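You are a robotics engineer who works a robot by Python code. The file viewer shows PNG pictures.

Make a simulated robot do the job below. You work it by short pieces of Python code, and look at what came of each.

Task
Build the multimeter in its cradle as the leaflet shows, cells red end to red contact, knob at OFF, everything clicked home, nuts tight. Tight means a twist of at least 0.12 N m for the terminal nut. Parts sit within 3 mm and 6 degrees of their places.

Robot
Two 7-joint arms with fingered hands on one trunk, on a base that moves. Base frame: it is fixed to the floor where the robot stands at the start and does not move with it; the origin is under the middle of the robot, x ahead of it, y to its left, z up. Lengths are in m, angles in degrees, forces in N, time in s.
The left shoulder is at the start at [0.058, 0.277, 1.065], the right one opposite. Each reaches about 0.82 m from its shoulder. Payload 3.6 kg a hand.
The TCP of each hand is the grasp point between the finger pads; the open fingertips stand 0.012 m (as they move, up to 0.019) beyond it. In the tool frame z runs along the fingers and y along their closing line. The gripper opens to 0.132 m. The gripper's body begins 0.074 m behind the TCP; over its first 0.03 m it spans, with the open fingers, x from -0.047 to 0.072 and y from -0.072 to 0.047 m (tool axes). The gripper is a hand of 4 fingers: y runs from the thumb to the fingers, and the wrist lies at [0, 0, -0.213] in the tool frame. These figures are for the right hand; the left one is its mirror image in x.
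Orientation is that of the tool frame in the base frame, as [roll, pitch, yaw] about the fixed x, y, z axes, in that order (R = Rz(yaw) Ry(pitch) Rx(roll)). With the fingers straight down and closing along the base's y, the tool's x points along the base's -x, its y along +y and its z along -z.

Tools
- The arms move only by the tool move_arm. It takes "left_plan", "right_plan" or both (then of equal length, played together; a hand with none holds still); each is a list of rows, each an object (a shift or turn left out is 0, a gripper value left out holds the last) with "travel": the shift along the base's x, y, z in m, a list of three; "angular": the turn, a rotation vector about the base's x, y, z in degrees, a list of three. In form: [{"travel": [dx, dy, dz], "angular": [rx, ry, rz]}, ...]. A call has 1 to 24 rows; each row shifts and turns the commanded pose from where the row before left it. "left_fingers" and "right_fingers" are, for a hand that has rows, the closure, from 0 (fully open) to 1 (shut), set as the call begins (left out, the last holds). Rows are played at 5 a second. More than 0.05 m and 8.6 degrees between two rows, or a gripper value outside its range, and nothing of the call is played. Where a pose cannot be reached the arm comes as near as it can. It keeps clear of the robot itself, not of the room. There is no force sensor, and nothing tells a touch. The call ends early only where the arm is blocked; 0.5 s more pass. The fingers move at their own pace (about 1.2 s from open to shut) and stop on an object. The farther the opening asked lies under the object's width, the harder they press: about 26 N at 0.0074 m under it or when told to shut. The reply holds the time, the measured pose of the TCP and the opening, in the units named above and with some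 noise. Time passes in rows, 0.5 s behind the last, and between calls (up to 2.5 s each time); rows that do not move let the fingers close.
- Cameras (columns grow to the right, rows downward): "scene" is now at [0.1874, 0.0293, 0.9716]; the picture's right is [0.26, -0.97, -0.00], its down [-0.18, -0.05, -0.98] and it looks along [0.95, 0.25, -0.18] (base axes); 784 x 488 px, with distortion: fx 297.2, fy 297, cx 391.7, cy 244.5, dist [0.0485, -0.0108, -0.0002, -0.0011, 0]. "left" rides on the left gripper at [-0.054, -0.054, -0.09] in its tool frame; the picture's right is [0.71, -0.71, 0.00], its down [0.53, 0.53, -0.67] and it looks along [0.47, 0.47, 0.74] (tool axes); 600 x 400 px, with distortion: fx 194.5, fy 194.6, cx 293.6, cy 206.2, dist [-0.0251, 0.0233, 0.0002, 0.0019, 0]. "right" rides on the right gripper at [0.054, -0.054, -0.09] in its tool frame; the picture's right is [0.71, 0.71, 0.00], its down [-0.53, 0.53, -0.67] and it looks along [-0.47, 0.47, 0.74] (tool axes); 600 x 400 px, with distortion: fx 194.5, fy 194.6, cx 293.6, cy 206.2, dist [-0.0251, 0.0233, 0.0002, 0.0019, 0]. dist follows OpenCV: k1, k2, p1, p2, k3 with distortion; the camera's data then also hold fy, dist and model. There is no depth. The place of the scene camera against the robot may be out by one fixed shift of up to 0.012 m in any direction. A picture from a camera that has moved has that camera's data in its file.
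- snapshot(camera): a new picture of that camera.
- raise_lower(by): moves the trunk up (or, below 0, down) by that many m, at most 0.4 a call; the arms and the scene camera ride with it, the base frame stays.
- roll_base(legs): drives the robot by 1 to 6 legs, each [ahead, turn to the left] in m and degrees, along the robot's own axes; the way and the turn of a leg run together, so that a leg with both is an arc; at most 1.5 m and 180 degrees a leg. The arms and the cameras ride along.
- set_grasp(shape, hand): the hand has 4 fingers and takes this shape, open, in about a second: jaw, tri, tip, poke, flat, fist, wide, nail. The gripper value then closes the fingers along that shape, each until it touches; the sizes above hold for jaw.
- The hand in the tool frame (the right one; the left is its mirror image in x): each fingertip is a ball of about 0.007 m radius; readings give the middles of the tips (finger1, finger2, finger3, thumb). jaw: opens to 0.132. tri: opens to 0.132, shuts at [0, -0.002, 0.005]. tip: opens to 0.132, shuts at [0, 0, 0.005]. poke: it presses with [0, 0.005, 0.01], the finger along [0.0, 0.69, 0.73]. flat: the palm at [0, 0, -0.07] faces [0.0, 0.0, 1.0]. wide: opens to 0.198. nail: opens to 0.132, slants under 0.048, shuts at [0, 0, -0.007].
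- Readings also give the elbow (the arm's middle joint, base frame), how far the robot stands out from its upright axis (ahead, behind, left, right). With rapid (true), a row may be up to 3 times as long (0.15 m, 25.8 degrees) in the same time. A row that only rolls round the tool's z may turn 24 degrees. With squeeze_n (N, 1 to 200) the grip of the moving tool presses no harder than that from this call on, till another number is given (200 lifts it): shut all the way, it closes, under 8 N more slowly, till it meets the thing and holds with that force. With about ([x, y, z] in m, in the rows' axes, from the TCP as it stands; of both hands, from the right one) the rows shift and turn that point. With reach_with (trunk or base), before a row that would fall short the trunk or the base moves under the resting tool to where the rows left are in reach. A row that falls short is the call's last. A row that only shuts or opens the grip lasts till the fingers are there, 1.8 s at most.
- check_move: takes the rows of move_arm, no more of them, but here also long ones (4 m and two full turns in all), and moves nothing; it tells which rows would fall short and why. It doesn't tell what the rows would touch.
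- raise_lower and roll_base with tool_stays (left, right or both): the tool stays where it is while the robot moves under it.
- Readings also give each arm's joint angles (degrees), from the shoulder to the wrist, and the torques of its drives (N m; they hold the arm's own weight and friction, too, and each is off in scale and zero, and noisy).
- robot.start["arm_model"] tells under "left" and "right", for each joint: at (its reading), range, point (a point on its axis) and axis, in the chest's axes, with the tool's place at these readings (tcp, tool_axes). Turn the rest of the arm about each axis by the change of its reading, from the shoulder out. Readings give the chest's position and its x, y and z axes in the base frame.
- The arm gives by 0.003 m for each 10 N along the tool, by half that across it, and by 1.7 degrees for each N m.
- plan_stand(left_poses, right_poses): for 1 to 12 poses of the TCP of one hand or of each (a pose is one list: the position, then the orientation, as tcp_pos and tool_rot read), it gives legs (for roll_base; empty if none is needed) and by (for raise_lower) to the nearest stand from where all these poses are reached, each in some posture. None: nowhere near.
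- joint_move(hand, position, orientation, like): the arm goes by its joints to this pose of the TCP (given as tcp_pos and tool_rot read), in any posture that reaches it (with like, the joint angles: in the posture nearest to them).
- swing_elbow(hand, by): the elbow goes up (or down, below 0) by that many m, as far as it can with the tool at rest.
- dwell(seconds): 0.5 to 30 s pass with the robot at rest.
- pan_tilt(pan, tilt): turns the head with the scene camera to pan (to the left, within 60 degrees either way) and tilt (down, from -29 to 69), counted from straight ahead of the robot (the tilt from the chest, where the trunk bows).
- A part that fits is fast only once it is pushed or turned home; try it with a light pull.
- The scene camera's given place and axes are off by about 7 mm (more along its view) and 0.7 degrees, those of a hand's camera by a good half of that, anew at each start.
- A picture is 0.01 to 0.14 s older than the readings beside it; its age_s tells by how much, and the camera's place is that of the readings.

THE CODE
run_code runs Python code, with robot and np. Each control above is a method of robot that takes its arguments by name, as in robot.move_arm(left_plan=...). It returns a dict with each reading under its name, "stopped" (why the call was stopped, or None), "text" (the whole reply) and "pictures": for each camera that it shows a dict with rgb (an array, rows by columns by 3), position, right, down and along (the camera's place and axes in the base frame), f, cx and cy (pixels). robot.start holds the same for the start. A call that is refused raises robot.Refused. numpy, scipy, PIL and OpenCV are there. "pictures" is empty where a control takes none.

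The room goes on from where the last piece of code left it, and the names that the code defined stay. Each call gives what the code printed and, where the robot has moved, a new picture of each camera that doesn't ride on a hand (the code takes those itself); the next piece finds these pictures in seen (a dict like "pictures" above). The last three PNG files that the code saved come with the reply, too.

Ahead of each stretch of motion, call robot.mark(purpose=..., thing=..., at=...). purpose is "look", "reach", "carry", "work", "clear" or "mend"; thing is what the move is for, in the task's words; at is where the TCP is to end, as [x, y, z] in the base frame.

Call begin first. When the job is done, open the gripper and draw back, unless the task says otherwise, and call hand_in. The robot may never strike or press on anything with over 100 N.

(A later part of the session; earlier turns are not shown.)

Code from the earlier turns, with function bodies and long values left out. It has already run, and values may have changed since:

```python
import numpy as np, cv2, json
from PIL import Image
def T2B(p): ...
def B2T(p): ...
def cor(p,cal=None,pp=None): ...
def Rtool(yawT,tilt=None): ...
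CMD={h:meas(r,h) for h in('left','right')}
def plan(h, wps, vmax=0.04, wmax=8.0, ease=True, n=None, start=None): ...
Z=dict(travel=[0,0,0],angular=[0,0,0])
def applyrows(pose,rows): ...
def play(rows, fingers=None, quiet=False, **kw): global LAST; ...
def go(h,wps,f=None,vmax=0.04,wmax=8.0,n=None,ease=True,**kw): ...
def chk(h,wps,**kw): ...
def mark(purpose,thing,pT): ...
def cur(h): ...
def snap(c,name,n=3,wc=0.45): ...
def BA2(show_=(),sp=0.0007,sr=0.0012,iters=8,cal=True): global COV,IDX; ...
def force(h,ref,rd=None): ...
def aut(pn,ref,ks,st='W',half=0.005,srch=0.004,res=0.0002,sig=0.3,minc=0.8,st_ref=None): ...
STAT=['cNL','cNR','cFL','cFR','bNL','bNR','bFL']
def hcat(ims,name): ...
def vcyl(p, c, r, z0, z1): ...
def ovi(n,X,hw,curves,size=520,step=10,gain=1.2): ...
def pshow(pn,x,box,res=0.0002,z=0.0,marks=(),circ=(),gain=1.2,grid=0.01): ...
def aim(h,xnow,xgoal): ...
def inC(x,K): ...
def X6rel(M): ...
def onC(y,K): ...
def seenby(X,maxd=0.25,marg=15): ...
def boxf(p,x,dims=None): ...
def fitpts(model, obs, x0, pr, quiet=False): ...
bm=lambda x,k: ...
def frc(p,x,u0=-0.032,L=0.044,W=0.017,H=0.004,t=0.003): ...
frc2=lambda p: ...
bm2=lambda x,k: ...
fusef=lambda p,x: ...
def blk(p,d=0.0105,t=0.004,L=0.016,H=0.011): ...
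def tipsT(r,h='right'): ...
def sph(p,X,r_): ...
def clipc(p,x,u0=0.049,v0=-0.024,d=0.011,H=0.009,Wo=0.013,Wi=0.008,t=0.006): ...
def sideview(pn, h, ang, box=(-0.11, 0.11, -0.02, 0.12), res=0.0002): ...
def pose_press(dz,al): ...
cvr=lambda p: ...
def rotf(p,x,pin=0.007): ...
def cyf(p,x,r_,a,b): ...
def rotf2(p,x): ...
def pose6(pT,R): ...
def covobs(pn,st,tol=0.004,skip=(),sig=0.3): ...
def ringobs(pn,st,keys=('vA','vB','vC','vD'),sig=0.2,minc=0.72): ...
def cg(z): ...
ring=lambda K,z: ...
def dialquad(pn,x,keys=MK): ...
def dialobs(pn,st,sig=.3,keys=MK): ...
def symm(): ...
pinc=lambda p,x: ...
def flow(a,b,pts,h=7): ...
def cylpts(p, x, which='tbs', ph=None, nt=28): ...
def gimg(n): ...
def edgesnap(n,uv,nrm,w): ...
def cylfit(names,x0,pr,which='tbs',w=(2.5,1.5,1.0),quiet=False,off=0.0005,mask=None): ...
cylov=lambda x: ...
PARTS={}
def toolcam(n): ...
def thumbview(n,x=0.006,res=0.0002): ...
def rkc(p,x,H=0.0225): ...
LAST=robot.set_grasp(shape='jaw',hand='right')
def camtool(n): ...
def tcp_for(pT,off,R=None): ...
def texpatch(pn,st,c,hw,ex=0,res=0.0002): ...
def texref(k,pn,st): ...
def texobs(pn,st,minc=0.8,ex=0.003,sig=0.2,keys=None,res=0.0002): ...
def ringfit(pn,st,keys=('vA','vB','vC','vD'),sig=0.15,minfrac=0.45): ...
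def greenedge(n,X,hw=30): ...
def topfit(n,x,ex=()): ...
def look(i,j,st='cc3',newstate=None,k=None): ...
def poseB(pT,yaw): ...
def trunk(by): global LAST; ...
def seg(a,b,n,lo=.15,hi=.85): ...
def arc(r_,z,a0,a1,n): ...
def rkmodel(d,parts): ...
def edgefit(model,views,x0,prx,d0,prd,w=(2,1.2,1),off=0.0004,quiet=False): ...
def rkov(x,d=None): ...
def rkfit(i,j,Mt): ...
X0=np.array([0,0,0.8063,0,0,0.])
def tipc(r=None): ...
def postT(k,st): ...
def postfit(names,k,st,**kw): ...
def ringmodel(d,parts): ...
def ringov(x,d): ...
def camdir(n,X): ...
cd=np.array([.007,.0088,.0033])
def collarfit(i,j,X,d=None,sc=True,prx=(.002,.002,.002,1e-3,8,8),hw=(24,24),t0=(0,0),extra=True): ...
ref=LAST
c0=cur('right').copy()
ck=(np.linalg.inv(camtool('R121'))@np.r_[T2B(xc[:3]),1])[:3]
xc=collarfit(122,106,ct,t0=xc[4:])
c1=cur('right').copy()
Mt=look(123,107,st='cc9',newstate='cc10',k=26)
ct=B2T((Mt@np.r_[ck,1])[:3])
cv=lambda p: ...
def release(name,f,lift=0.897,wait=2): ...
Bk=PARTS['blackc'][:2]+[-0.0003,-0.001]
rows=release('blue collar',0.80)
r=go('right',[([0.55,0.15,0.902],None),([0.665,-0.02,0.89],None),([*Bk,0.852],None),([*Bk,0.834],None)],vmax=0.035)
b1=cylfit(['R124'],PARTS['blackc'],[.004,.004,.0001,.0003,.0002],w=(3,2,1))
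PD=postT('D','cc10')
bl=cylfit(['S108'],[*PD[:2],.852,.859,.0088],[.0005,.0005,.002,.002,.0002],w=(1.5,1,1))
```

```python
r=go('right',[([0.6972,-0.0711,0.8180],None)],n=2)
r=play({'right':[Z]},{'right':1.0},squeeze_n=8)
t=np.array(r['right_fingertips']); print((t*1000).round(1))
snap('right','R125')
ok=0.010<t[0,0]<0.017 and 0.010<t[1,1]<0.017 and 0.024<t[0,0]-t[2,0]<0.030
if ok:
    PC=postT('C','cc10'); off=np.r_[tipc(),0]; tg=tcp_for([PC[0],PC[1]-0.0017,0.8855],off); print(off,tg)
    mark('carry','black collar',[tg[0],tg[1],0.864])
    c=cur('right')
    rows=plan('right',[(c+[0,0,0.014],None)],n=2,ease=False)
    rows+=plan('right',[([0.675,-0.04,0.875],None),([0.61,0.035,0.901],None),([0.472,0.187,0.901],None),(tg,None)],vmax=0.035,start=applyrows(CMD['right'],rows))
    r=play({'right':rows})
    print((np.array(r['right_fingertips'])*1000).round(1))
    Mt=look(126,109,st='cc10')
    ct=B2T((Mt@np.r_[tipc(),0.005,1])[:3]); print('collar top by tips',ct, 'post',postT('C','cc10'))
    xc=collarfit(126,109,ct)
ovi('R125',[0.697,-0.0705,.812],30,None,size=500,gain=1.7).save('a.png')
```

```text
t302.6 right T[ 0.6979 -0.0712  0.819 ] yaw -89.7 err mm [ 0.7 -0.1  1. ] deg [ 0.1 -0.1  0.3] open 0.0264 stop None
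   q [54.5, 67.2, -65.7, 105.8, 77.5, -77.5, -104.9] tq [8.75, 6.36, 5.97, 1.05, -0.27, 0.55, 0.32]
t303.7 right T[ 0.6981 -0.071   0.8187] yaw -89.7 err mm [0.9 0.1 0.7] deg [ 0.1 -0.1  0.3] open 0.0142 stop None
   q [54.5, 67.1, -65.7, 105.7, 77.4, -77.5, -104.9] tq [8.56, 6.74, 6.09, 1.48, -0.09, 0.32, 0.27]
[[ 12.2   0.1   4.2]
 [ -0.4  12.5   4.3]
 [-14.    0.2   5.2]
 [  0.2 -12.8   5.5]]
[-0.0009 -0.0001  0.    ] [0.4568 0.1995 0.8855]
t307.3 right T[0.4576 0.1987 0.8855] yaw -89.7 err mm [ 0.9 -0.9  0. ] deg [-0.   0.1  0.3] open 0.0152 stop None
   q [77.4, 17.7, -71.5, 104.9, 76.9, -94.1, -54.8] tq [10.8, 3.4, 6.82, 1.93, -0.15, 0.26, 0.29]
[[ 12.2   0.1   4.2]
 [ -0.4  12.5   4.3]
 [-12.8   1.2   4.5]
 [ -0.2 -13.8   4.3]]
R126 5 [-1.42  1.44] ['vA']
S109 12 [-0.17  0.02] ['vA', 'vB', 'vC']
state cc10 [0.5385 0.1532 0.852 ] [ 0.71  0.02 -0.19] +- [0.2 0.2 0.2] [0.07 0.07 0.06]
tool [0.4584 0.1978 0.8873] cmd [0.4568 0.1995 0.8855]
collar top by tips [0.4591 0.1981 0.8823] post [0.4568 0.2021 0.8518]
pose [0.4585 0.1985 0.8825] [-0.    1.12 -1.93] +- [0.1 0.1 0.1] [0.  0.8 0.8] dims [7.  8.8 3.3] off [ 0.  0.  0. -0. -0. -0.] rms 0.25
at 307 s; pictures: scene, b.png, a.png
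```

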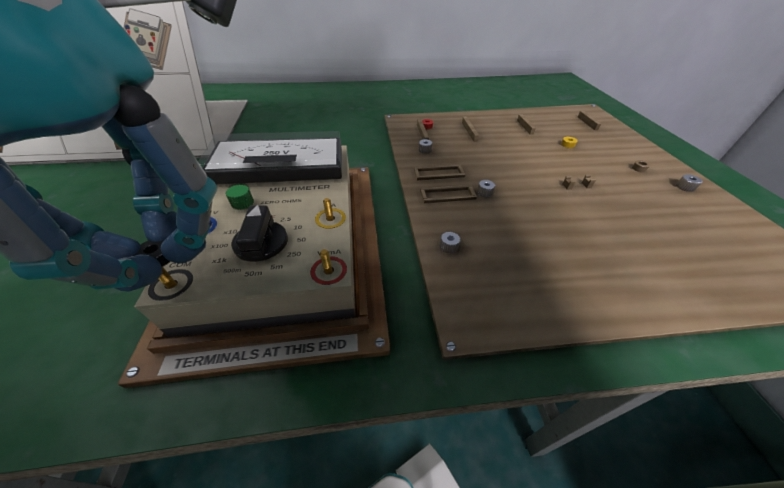

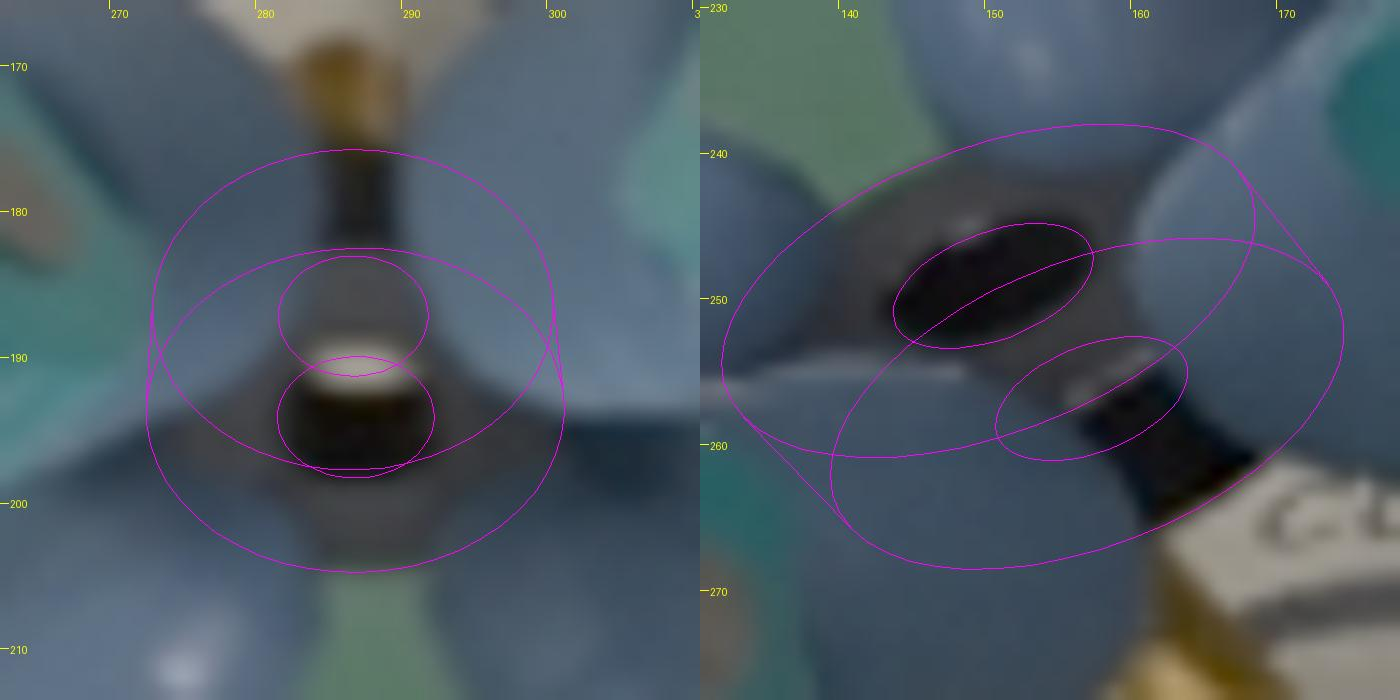

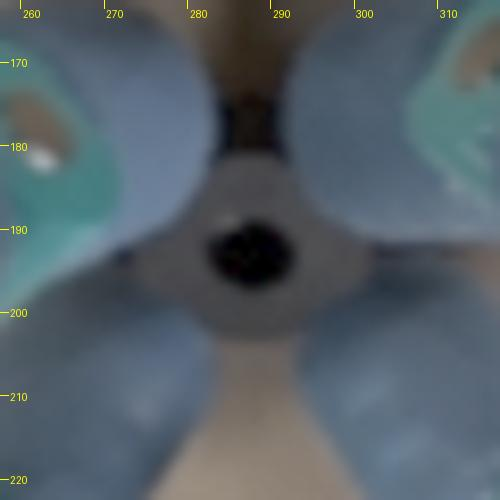

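```python
print(texobs('R126','cc10',minc=.7),ringfit('R126','cc10',minfrac=.35)); BA2(['R126'])
Mt=camtool('R126'); print(B2T(Mt[:3,3]))
xc=collarfit(126,109,xc[:3]); PC=postT('C','cc10'); print(PC)
cv=lambda p:ringov(xc,cd)(p)+vcyl(p,PC[:2],.003,.8519,.871)
hcat([ovi('R126',xc[:3]-[0,0,.015],35,cv,size=600,gain=1.5),ovi('S109',xc[:3]-[0,0,.015],40,cv,size=600,gain=1.5)],'b.png')
Image.fromarray(cor('R126')['rgb']).resize((1200,800),Image.BICUBIC).save('a.png')
```

```text
{'250': [-0.1, -0.0], '5m': [0.1, 0.0], 'x1k': [-0.1, 0.1], 'x100': [0.1, -0.0], 'x10': [-0.0, -0.0], 'x1': [-0.0, -0.0]} {'vA': [0.0, 0.0, np.float64(10.78), np.float64(0.83)]}
R126 cc10 {'t250': [-0.1, -0.1], 't5m': [0.1, 0.1], 'tx100': [0.0, 0.1], 'tx10': [-0.1, 0.0], 'tx1': [-0.1, -0.0], 'vA': [0.1, -0.1], 'tx1k': [-0.0, -0.1]}
   pp [-0.05 -0.05  0.04] [ 1.4 -1.3  1.3]
[0.4584 0.1979 0.8873]
pose [0.4585 0.1985 0.8825] [ 0.    1.09 -1.97] +- [0.1 0.1 0.1] [0.  0.8 0.8] dims [7.  8.8 3.3] off [ 0. -0.  0. -0.  0. -0.] rms 0.25
[0.4568 0.2021 0.8518]
at 307 s; pictures: b.png, a.png
```

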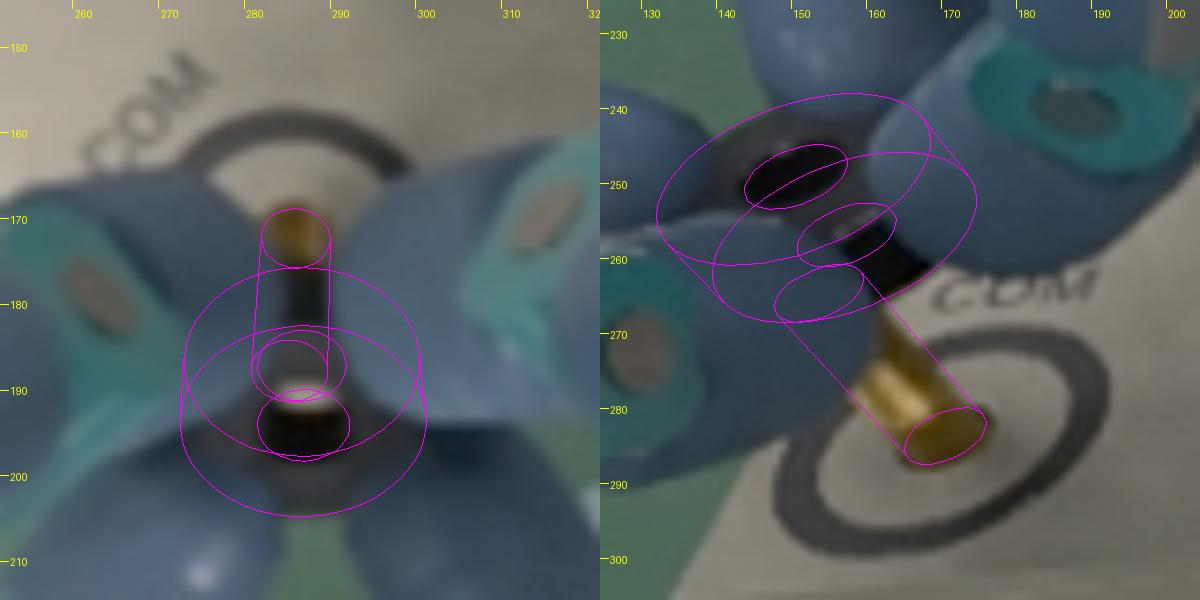

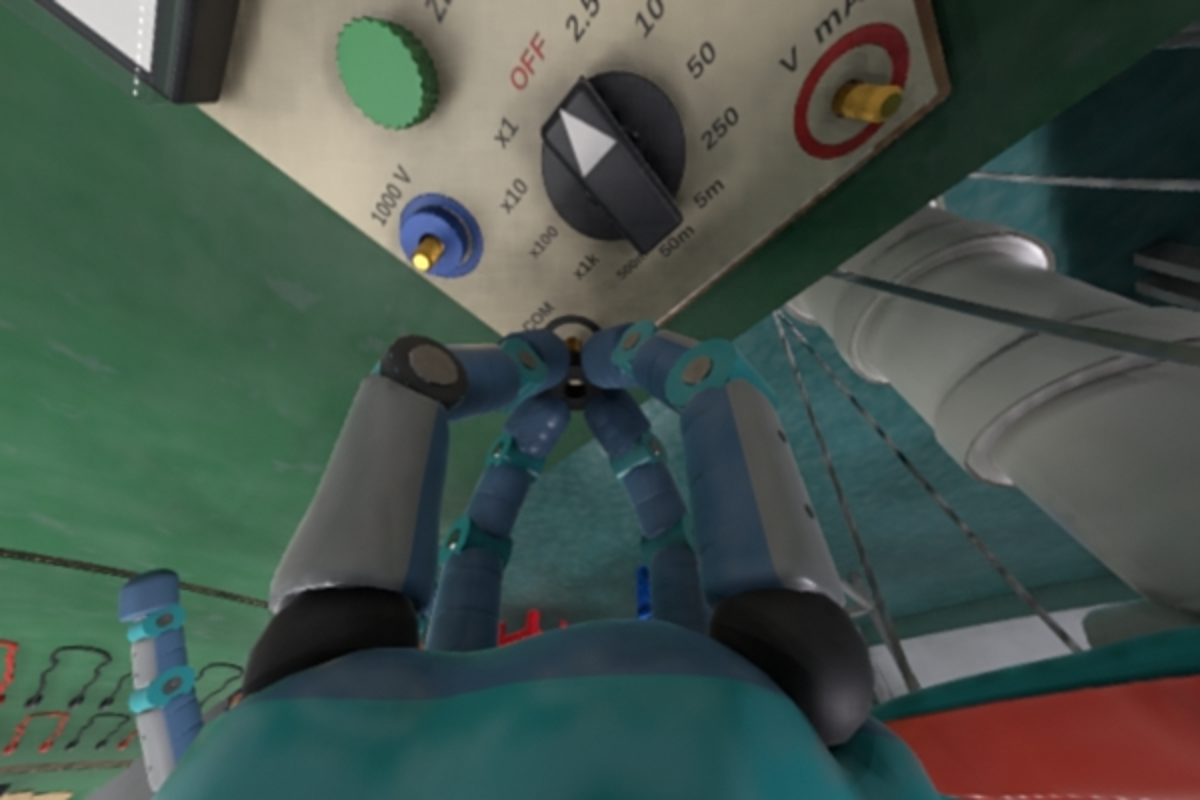

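```python
ref=LAST; c0=cur('right').copy(); ck=(np.linalg.inv(camtool('R126'))@np.r_[T2B(xc[:3]),1])[:3]; print(ck*1000)
r=go('right',[(c0+[-0.0013,0.0032,-0.003],None)],n=2)
Mt=look(127,110,st='cc10'); ct=B2T((Mt@np.r_[ck,1])[:3]); print('collar top',ct,'post',postT('C','cc10'))
xc=collarfit(127,110,ct,t0=xc[4:])
```

```text
[-0.6095 -0.095   4.7736]
t308.1 right T[0.4569 0.2031 0.883 ] yaw -89.7 err mm [1.5 0.4 0.5] deg [0.2 0.1 0.3] open 0.0152 stop None
   q [77.2, 17.0, -71.8, 104.0, 76.5, -93.7, -55.1] tq [11.89, 3.09, 6.49, 1.62, -0.15, 0.27, 0.26]
R127 6 [-0.17  0.6 ] ['vA']
S110 12 [-0.17 -0.08] ['vA', 'vB', 'vC']
state cc10 [0.5385 0.1532 0.852 ] [ 0.71  0.04 -0.18] +- [0.1 0.1 0.2] [0.06 0.06 0.06]
tool [0.4562 0.2027 0.8829] cmd [0.4555 0.2027 0.8825]
collar top [0.4563 0.2033 0.8781] post [0.4568 0.2022 0.8518]
pose [0.4563 0.2032 0.8782] [ 0.    0.62 -1.27] +- [0.1 0.1 0.1] [0.  0.8 0.8] dims [7.  8.8 3.3] off [ 0.  0.  0. -0. -0. -0.] rms 0.24
at 308 s; pictures: scene, b.png
```

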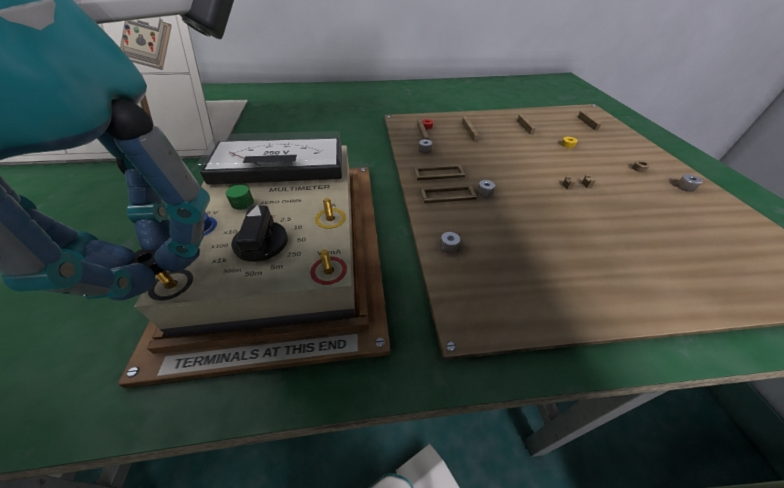

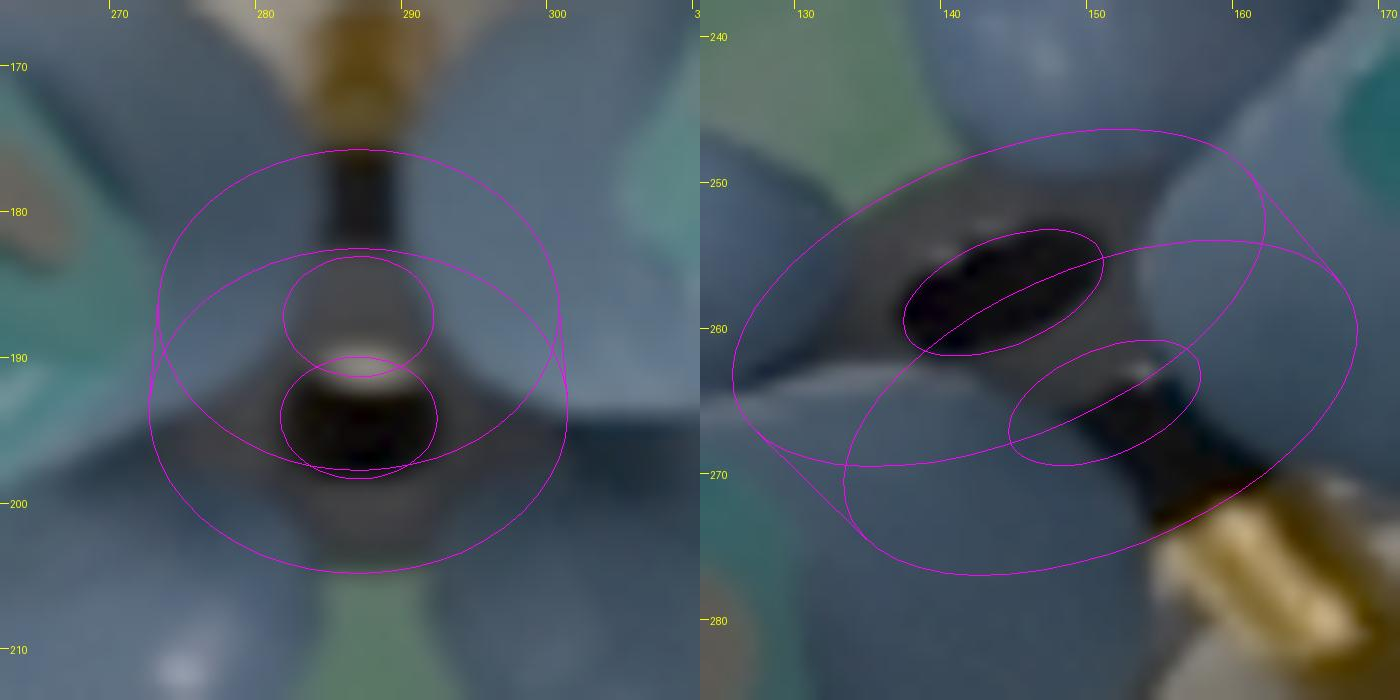

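```python
c1=cur('right').copy(); d=np.array([0.0004,-0.001,0])
rows=plan('right',[(c1+d,None)],n=1); rows+=plan('right',[(c1+d+[0,0,-0.0195],None)],n=5,start=applyrows(CMD['right'],rows))
r=play({'right':rows})
force('right',ref); print((np.array(r['right_fingertips'])*1000).round(1))
Mt=look(128,111,st='cc10',newstate='cc11'); ct=B2T((Mt@np.r_[ck,1])[:3]); PC=postT('C','cc11'); print('collar top',ct,'post',PC)
cv=lambda p:vcyl(p,ct[:2],.0088,ct[2]-.007,ct[2])+vcyl(p,PC[:2],.003,.8519,.871)
hcat([ovi('R128',ct,30,cv,size=600,gain=1.5),ovi('S111',ct,35,cv,size=600,gain=1.5)],'b.png')
```

```text
t309.6 right T[0.457  0.2035 0.8645] yaw -89.7 err mm [1.1 1.8 1.5] deg [0.2 0.  0.3] open 0.0152 stop None
   q [75.6, 16.7, -73.6, 103.2, 74.4, -92.1, -55.6] tq [9.89, 3.09, 5.94, 2.18, 0.07, 0.35, 0.32]
   force by hand N [-1.1 -0.4 -2.5] Nm [ 0.03 -0.01 -0.03]
[[ 12.2   0.1   4.2]
 [ -0.4  12.5   4.3]
 [-12.8   1.2   4.5]
 [ -0.2 -13.8   4.3]]
R128 5 [-0.2   0.12] ['vA']
S111 11 [-0.25 -0.06] ['vA', 'vB']
state cc11 [0.5385 0.1532 0.8519] [ 0.7   0.07 -0.2 ] +- [0.3 0.2 0.3] [0.08 0.12 0.1 ]
tool [0.4564 0.2027 0.8638] cmd [0.4559 0.2017 0.863 ]
collar top [0.4565 0.2033 0.859 ] post [0.4568 0.2022 0.8517]
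at 310 s; pictures: scene, b.png
```

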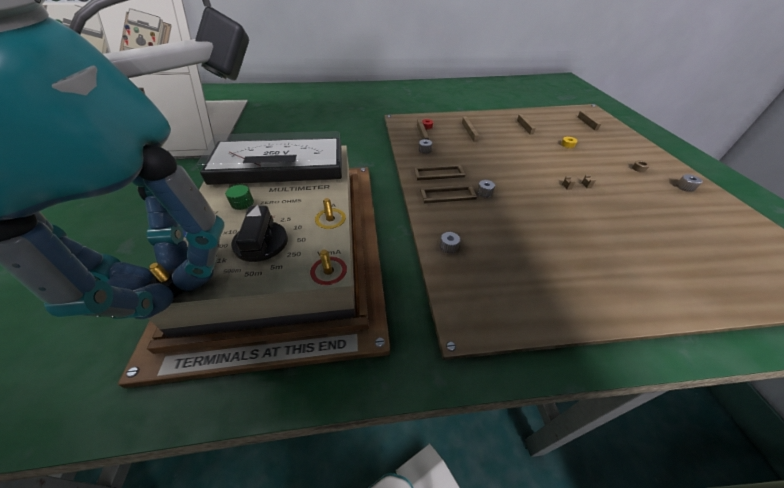

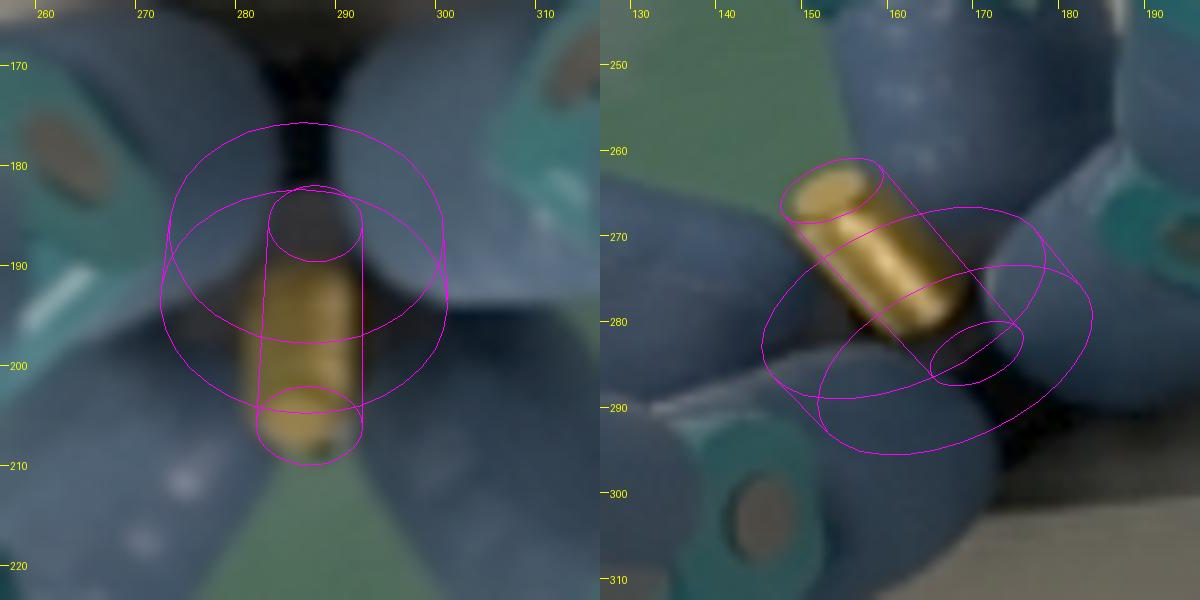

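```python
Yl=PARTS['yellow'][:2]+[-0.0008,-0.0005]
rows=release('black collar',0.80); r=play({'right':rows},{'right':0.80})
print((np.array(r['right_fingertips'])*1000).round(0))
mark('reach','yellow collar',[*Yl,0.8183])
wps=[([0.49,0.14,0.903],None),([0.66,-0.15,0.885],None),([*Yl,0.85],None),([*Yl,0.834],None)]
chk('right',wps)
r=go('right',wps,vmax=0.038)
print((np.array(r['right_fingertips'])*1000).round(0))
snap('right','R129'); snap('scene','S112'); aut('S112','S74',STAT); print(len(texobs('S112','cc11')),ringfit('S112','cc11')); BA2(['cc11'])
b1=cylfit(['R129'],PARTS['yellow'],[.004,.004,.0001,.0002,.0002],w=(3,2,1))
PC=postT('C','cc11'); bl=cylfit(['S112'],[*PC[:2],.852,.859,.0088],[.0005,.0005,.002,.002,.0002],w=(1.5,1,1))
hcat([ovi('R129',b1[[0,1,3]],70,cylov(b1),size=600,gain=1.4),ovi('S112',bl[[0,1,3]],35,cylov(bl),size=600)],'a.png')
```

```text
t311.6 right T[0.4566 0.204  0.898 ] yaw -89.7 err mm [0.7 2.3 1. ] deg [0.2 0.1 0.3] open 0.0245 stop None
   q [78.4, 17.3, -70.4, 104.5, 78.0, -94.8, -54.7] tq [11.31, 3.62, 6.66, 1.51, -0.04, 0.16, 0.19]
[[ 20.  -0.   6.]
 [ -0.  20.   4.]
 [-20.   0.   6.]
 [ -0. -20.   6.]]
every row is in reach
right fingertips at the last pose, as now bent (base frame): [[0.721, -0.122, 0.828], [0.698, -0.106, 0.829], [0.715, -0.083, 0.828], [0.738, -0.099, 0.828]]
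t315.3 right T[ 0.6914 -0.2178  0.8366] yaw -89.7 err mm [-0.4  0.1  2.6] deg [0.2 0.  0.3] open 0.0245 stop None
   q [45.2, 92.0, -64.9, 113.1, 86.3, -65.8, -121.3] tq [6.26, 10.16, 6.35, 1.24, -0.21, 0.22, 0.29]
[[ 20.  -0.   6.]
 [ -0.  20.   4.]
 [-20.   0.   6.]
 [ -0. -20.   6.]]
12 {'vA': [-0.2, -0.1, np.float64(10.87), np.float64(0.76)], 'vB': [-0.1, -0.1, np.float64(10.79), np.float64(0.75)]}
state cc11 [0.5384 0.1531 0.852 ] [ 0.71  0.08 -0.17] +- [0.2 0.2 0.2] [0.07 0.09 0.08]
cyl [ 0.6907 -0.2164  0.8063  0.8132  0.009 ] +- [0.5 0.5 0.1 0.2 0.1] off [-0.  0.] rms 0.31
cyl [0.4565 0.2024 0.852  0.8593 0.0088] +- [0.5 0.5 0.6 0.6 0.1] off [-0.2  0.2] rms 0.23
at 315 s; pictures: scene, a.png
```

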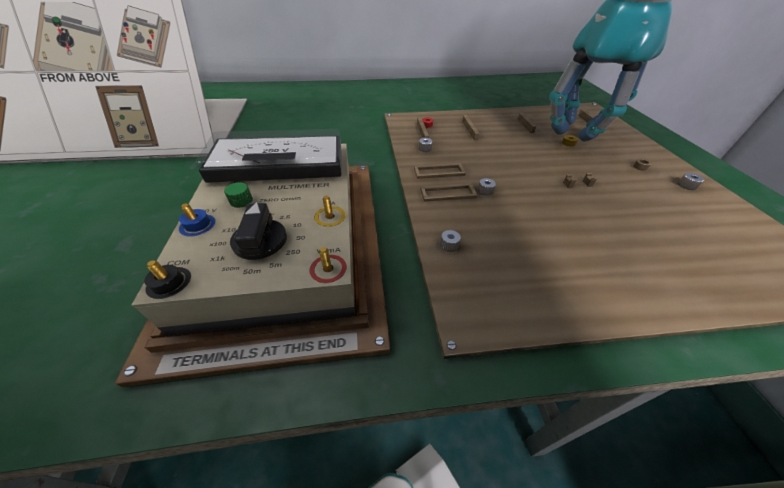

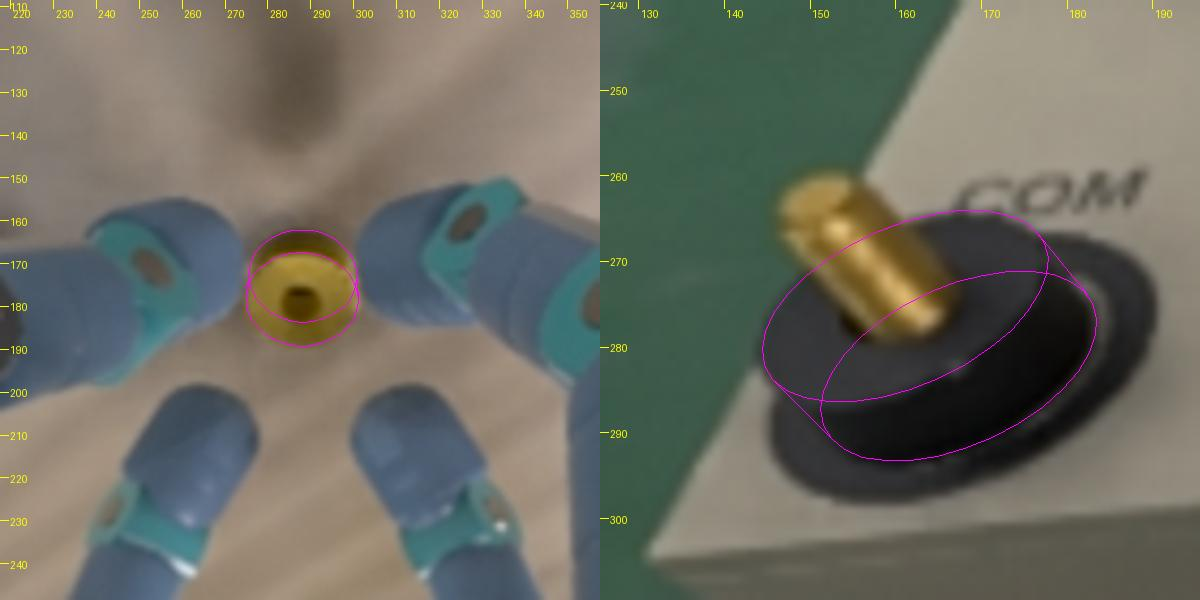

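```python
r=go('right',[([0.6911,-0.2172,0.8178],None)],n=2)
r=play({'right':[Z]},{'right':1.0},squeeze_n=8)
t=np.array(r['right_fingertips']); print((t*1000).round(1))
snap('right','R130')
ok=0.010<t[0,0]<0.017 and 0.010<t[1,1]<0.017 and 0.024<t[0,0]-t[2,0]<0.030 and r['right_tcp_pos'][2]<0.8202
if ok:
    PB=postT('B','cc11'); off=np.r_[tipc(),0]; tg=tcp_for([PB[0],PB[1]-0.0005,0.8845],off,Rtool(315)); print(off,tg)
    mark('carry','yellow collar',[tg[0],tg[1],0.864])
    c=cur('right')
    rows=plan('right',[(c+[0,0,0.014],None)],n=2,ease=False)
    rows+=plan('right',[([0.67,-0.17,0.872],None),([0.57,0.0,0.897],25),([tg[0]+0.003,tg[1]-0.008,0.896],Rtool(315)),(tg,None)],vmax=0.035,start=applyrows(CMD['right'],rows))+[Z]
    r=play({'right':rows})
    print((np.array(r['right_fingertips'])*1000).round(1))
    Mt=look(131,113,st='cc11')
    ct=B2T((Mt@np.r_[tipc(),0.005,1])[:3]); print('collar top by tips',ct, 'post',postT('B','cc11'))
    xc=collarfit(131,113,ct)
    Image.fromarray(cor('R131')['rgb']).resize((1200,800),Image.BICUBIC).save('a.png')
```

```text
t315.9 right T[ 0.6915 -0.2175  0.8189] yaw -89.8 err mm [ 0.4 -0.3  1.1] deg [0.1 0.  0.2] open 0.0246 stop None
   q [44.0, 90.2, -65.6, 111.9, 84.3, -64.6, -120.6] tq [5.82, 8.43, 5.21, 1.38, -0.01, 0.4, 0.28]
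t316.6 right T[ 0.6907 -0.2151  0.8197] yaw -89.8 err mm [-0.4  2.1  1.9] deg [ 0.1 -0.1  0.2] open 0.0076 stop None
   q [44.1, 90.2, -65.6, 112.0, 84.3, -64.6, -120.5] tq [5.33, 9.08, 4.94, 1.23, 0.07, 0.21, 0.21]
[[ 14.1   0.2   5.9]
 [  0.5  15.1   6. ]
 [-13.8  -0.1   7. ]
 [  0.2 -12.8   7. ]]
[0.0001 0.0011 0.    ] [0.5137 0.1033 0.8845]
t320.4 right T[0.5116 0.1052 0.8841] yaw -44.8 err mm [-2.   1.9 -0.4] deg [0.28 0.14 0.2 ] open 0.0121 stop None
   q [71.2, 37.4, -70.7, 119.8, 77.2, -92.0, -105.2] tq [10.39, 4.48, 6.37, 1.87, -0.16, 0.35, 0.31]
[[ 12.9  -0.2   5.2]
 [ -0.4  12.8   4.8]
 [-11.9  -0.5   4.9]
 [ -0.5 -11.9   5.1]]
R131 7 [-0.44  0.1 ] []
S113 10 [-0.13  0.15] ['vA']
state cc11 [0.5383 0.1531 0.852 ] [ 0.72  0.07 -0.15] +- [0.2 0.2 0.2] [0.07 0.08 0.07]
tool [0.5123 0.1046 0.884 ] cmd [0.5137 0.1033 0.8845]
collar top by tips [0.5124 0.1039 0.879 ] post [0.5129 0.1029 0.8519]
pose [0.5122 0.1039 0.8791] [-0.   -1.62 -0.82] +- [0.1 0.1 0.1] [0.  2.2 0.7] dims [7.  8.8 3.3] off [-0.  0.  0.  0. -0. -0.] rms 0.15
at 320 s; pictures: scene, b.png, a.png
```

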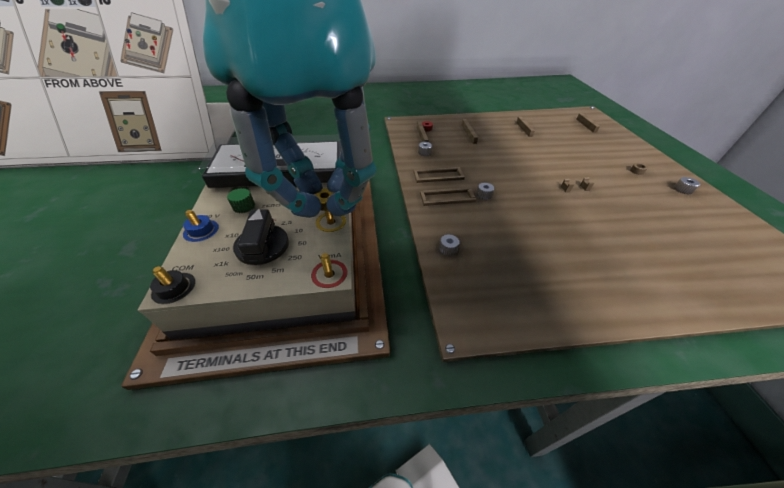

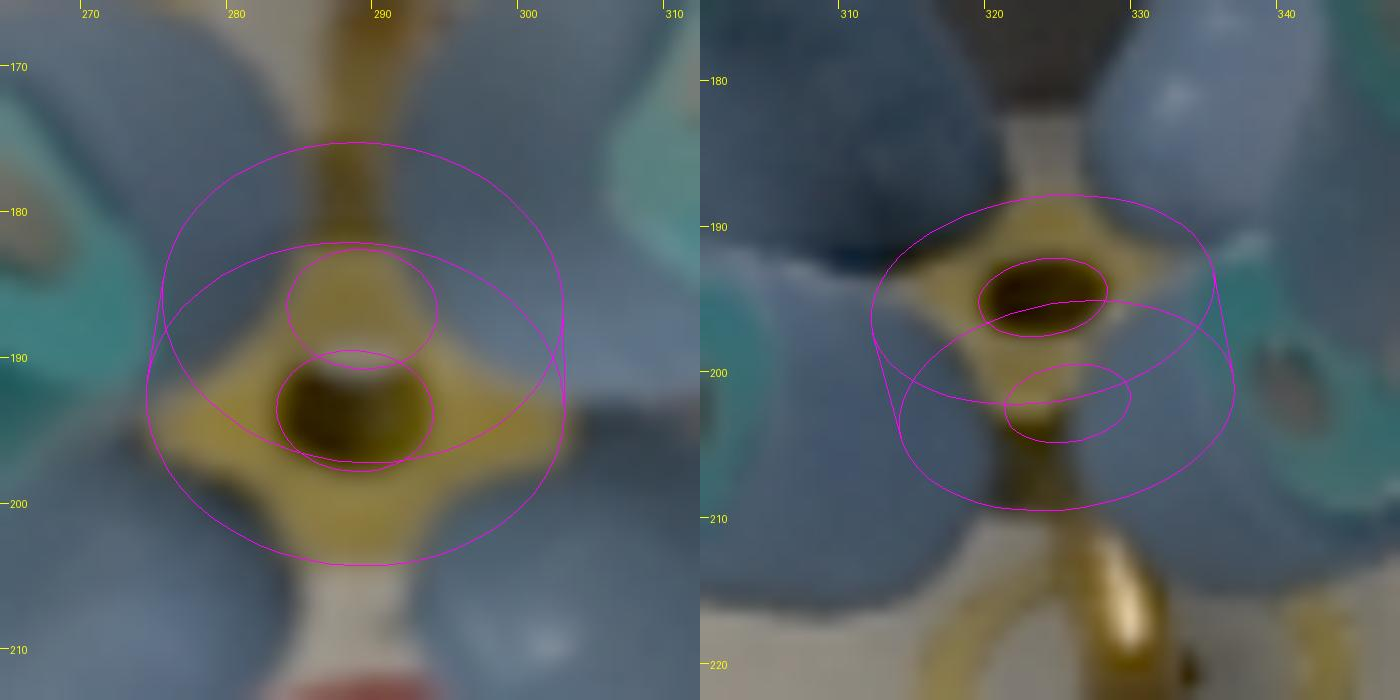

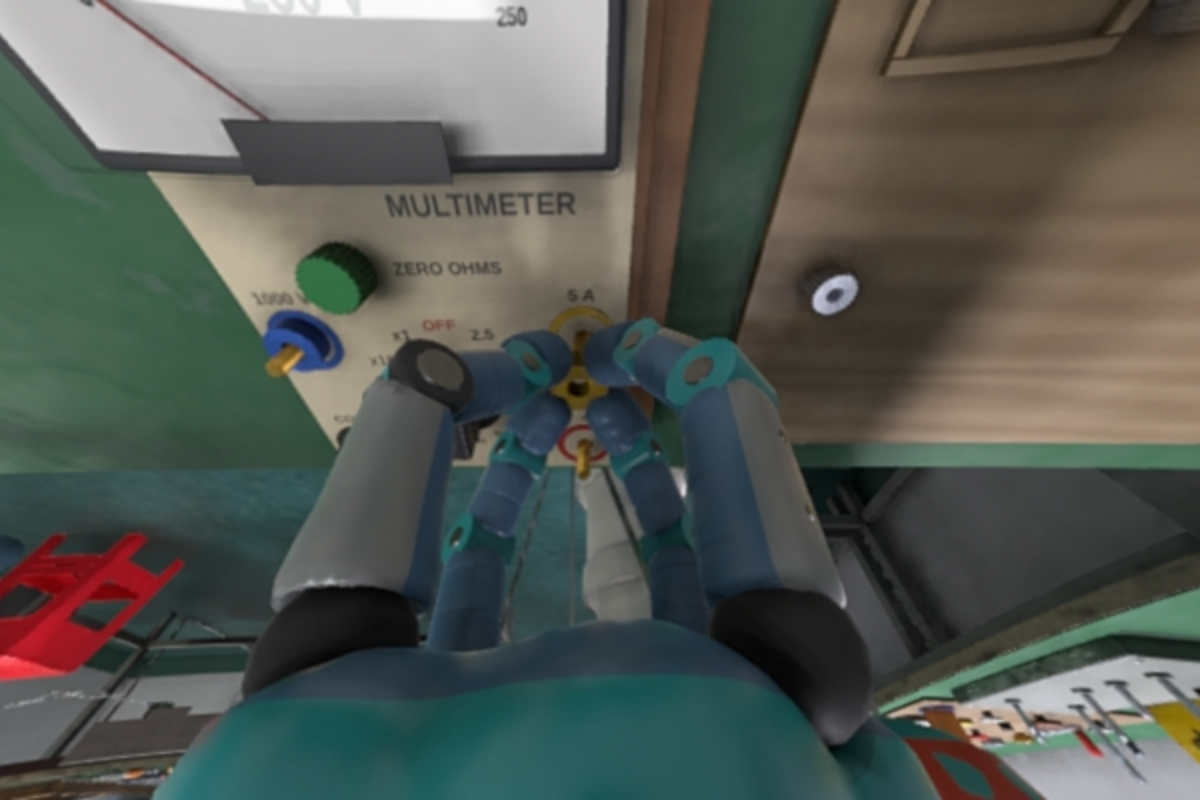

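```python
ref=LAST; ck=(np.linalg.inv(camtool('R131'))@np.r_[T2B(xc[:3]),1])[:3]
c1=cur('right').copy(); d=np.array([0.0004,-0.0006,-0.0005])
rows=plan('right',[(c1+d,None)],n=1); rows+=plan('right',[([*(c1+d)[:2],0.8632],None)],n=6,start=applyrows(CMD['right'],rows))
r=play({'right':rows})
force('right',ref); print((np.array(r['right_fingertips'])*1000).round(1))
Mt=look(132,114,st='cc11',newstate='cc12'); ct=B2T((Mt@np.r_[ck,1])[:3]); PB=postT('B','cc12'); print('collar top',ct,'post',PB)
cv=lambda p:vcyl(p,ct[:2],.0088,ct[2]-.007,ct[2])+vcyl(p,PB[:2],.003,.8519,.871)
hcat([ovi('R132',ct,30,cv,size=600,gain=1.5),ovi('S114',ct,35,cv,size=600,gain=1.5)],'b.png')
PARTS['red']=cylfit(['R124','S97','R107'],PARTS['red'],[.003,.003,.0001,.0003,.0002],w=(2,1.2,1),off=0.001)
circ=[(x[0],x[1],.009) for k,x in PARTS.items() if k in('red','n3')]
hcat([pshow(n,X0,(0.74,0.80,-0.06,0.0),0.00012,z=z,circ=circ,gain=1.4) for n,z in [('R124',.007),('R124',.01),('S97',.01)]],'a.png')
```

```text
t321.9 right T[0.5135 0.1032 0.8661] yaw -44.7 err mm [-0.5  0.5  2.9] deg [0.42 0.28 0.3 ] open 0.0122 stop None
   q [69.4, 37.2, -72.4, 118.9, 74.5, -90.5, -106.1] tq [9.66, 4.59, 5.28, 2.12, -0.16, 0.17, 0.25]
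   force by hand N [-0.2 -1.  -2.5] Nm [ 0.03 -0.09  0.07]
[[ 12.9  -0.2   5.2]
 [ -0.4  12.8   4.8]
 [-11.9  -0.5   4.9]
 [ -0.5 -11.9   5.1]]
R132 4 [ 0.45 -0.4 ] ['vA']
S114 8 [ 0.05 -0.19] ['vA']
state cc12 [0.5384 0.153  0.852 ] [ 0.74  0.02 -0.18] +- [0.2 0.2 0.3] [0.1  0.12 0.14]
tool [0.5136 0.1031 0.8654] cmd [0.5141 0.1027 0.8632]
collar top [0.5135 0.1024 0.8605] post [0.5131 0.1027 0.8518]
cyl [ 0.7695 -0.0302  0.8063  0.8135  0.009 ] +- [0.6 0.7 0.1 0.1 0. ] off [-0.2  0.1  0.3 -0.7 -0.1  0.6] rms 0.24
at 322 s; pictures: scene, b.png, a.png
```

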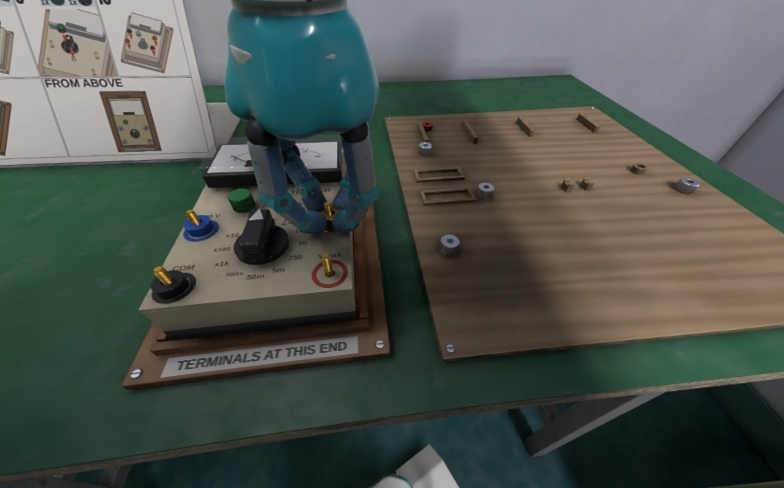

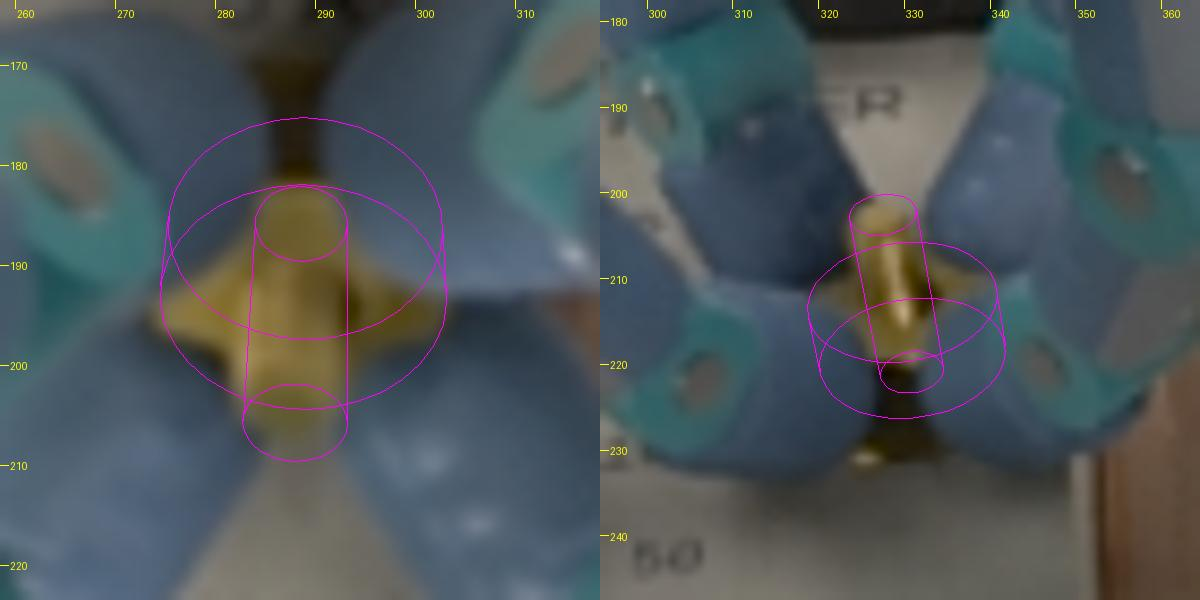

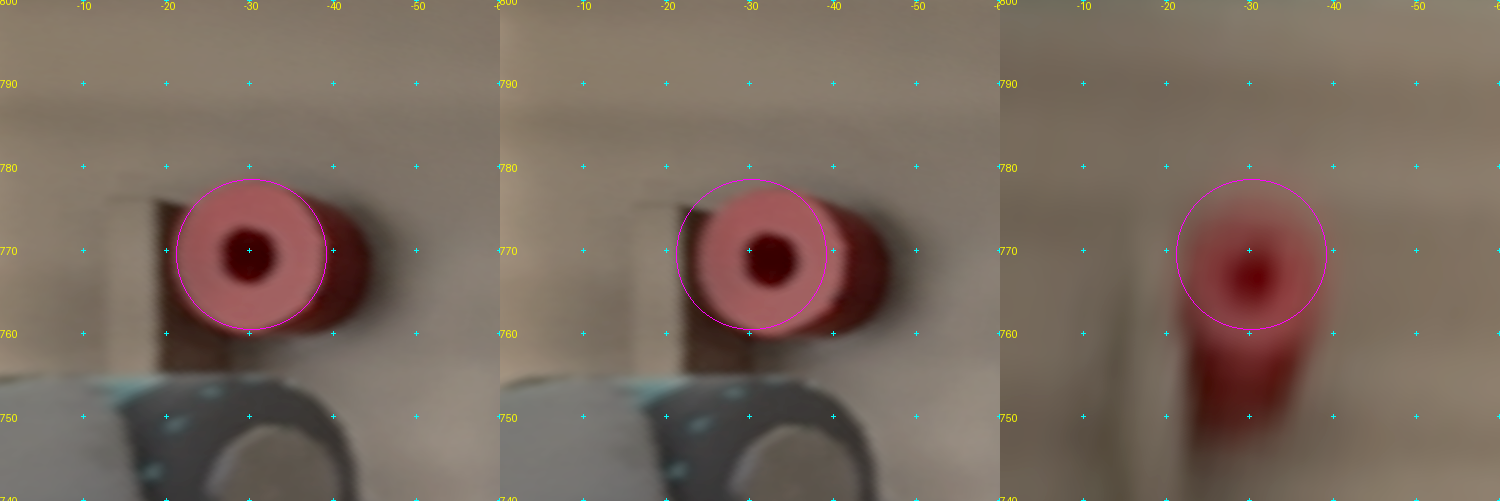

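```python
c1=cur('right').copy()
r=go('right',[(c1+[0,-0.0002,-0.003],None)],n=2)
force('right',ref); print((np.array(r['right_fingertips'])*1000).round(1))
Mt=look(133,115,st='cc12'); ct=B2T((Mt@np.r_[ck,1])[:3]); PB=postT('B','cc12'); print('collar top',ct,'post',PB)
hcat([ovi('R133',ct,30,cv,size=600,gain=1.5),ovi('S115',ct,35,cv,size=600,gain=1.5)],'b.png')
```

```text
t322.4 right T[0.5137 0.1034 0.8659] yaw -44.7 err mm [-0.4  0.8  5.7] deg [0.49 0.21 0.3 ] open 0.0125 stop None
   q [69.3, 37.2, -72.5, 118.8, 74.4, -90.4, -106.2] tq [7.96, 4.64, 3.84, 1.16, -0.43, 0.27, 0.24]
   force by hand N [ 0.9  0.2 -9. ] Nm [ 0.03 -0.06  0.07]
[[ 12.9  -0.2   5.2]
 [ -0.4  12.8   4.8]
 [-11.9  -0.5   4.9]
 [ -0.5 -11.9   5.1]]
R133 4 [ 0.72 -0.38] ['vA']
S115 8 [-0.1   0.16] ['vA']
state cc12 [0.5386 0.1531 0.8519] [ 0.74  0.03 -0.18] +- [0.2 0.2 0.2] [0.08 0.1  0.12]
tool [0.5136 0.1032 0.8642] cmd [0.5141 0.1025 0.8602]
collar top [0.5134 0.1025 0.8593] post [0.5132 0.1028 0.8518]
at 322 s; pictures: scene, b.png
```

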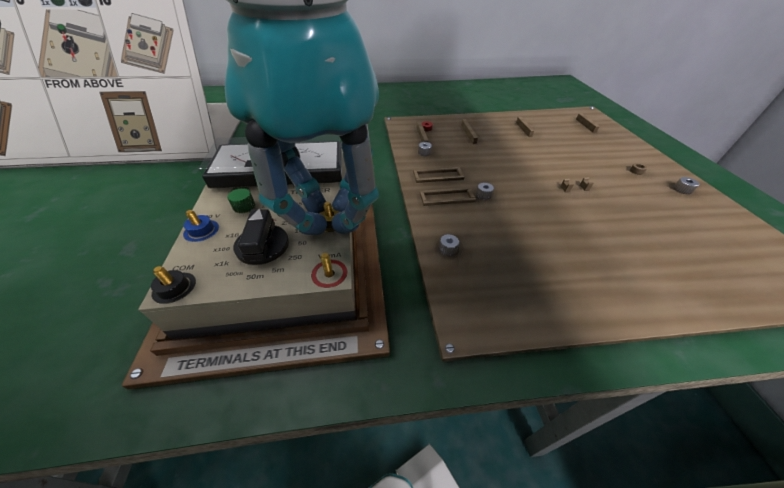

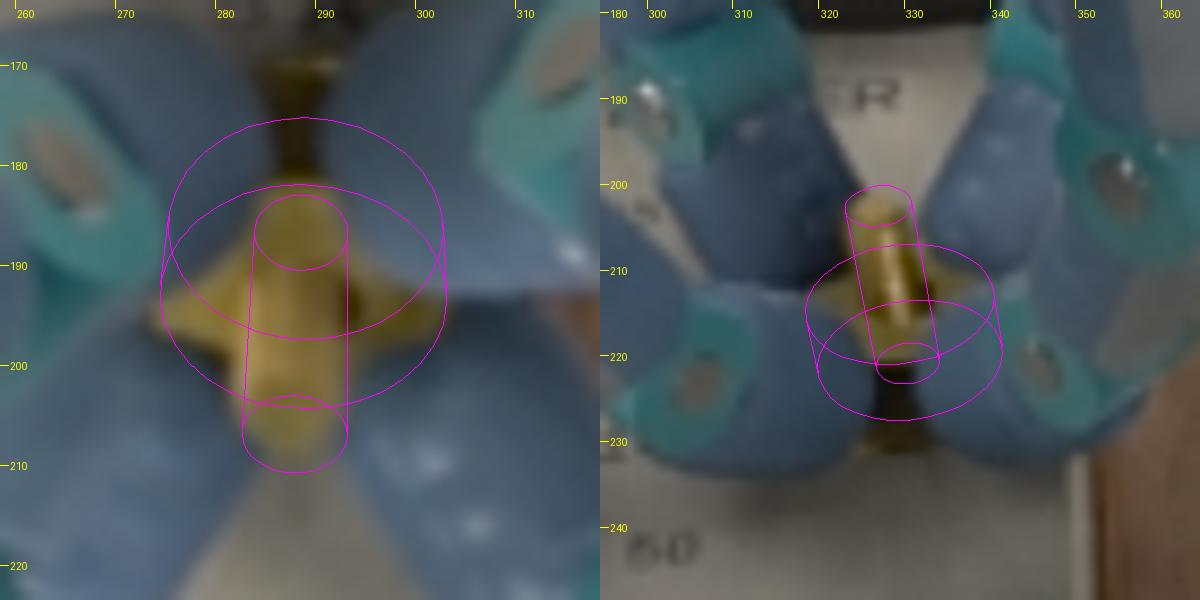

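```python
c=cur('right'); mark('clear','yellow collar',[c[0],c[1],0.9])
rows=plan('right',[([c[0],c[1]+0.0003,0.865],None)],n=2); rows+=plan('right',[([c[0],c[1],0.899],None)],n=3,start=applyrows(CMD['right'],rows))
r=play({'right':rows},{'right':0.80})
Rd=PARTS['red'][:2]+[0,-0.0007]
mark('reach','red collar',[*Rd,0.8183])
LAST=robot.set_grasp(shape='tip',hand='right')
wps=[([0.58,0.05,0.902],-5),([0.745,-0.022,0.885],-20),([*Rd,0.856],Rtool(285)),([*Rd,0.838],None)]
r=go('right',wps,f=0.79,vmax=0.035)
print((np.array(r['right_fingertips'])*1000).round(0))
snap('right','R134'); snap('scene','S116'); aut('S116','S74',STAT); print(len(texobs('S116','cc12')),ringfit('S116','cc12')); BA2(['cc12'])
b1=cylfit(['R134'],PARTS['red'],[.004,.004,.0001,.0002,.0002],w=(3,2,1))
PB=postT('B','cc12'); bl=cylfit(['S116'],[*PB[:2],.852,.859,.0088],[.0005,.0005,.002,.002,.0002],w=(1.5,1,1))
hcat([ovi('R134',b1[[0,1,3]],50,cylov(b1),size=600,gain=1.4),ovi('S116',bl[[0,1,3]],30,cylov(bl),size=600)],'a.png')
```

```text
t323.8 right T[0.5137 0.105  0.8992] yaw -44.7 err mm [-0.3  2.4  0.2] deg [0.35 0.07 0.3 ] open 0.0257 stop None
   q [72.6, 38.1, -69.3, 120.3, 79.3, -92.9, -105.1] tq [11.34, 4.54, 6.72, 1.45, -0.03, 0.15, 0.22]
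t327.7 right T[ 0.7699 -0.0291  0.8387] yaw -74.7 err mm [0.4 1.8 0.7] deg [0.07 0.12 0.3 ] open 0.0291 stop None
   q [61.7, 57.0, -64.7, 85.1, 80.4, -81.7, -130.3] tq [11.74, 7.75, 6.85, 1.65, -0.12, 0.28, 0.25]
[[ 92.   1.  -5.]
 [  0.  20.   6.]
 [-92.  -1.  -6.]
 [  0. -21.   5.]]
13 {'vA': [-0.2, -0.1, np.float64(10.82), np.float64(0.81)]}
state cc12 [0.5385 0.153  0.852 ] [ 0.74  0.02 -0.2 ] +- [0.2 0.2 0.2] [0.07 0.08 0.08]
cyl [ 0.7705 -0.0307  0.8064  0.8134  0.0093] +- [0.5 0.5 0.1 0.2 0.1] off [ 0. -0.] rms 0.39
cyl [0.5131 0.1029 0.8524 0.8595 0.0089] +- [0.5 0.4 0.6 0.5 0.1] off [-0.   0.1] rms 0.22
at 328 s; pictures: scene, a.png
```

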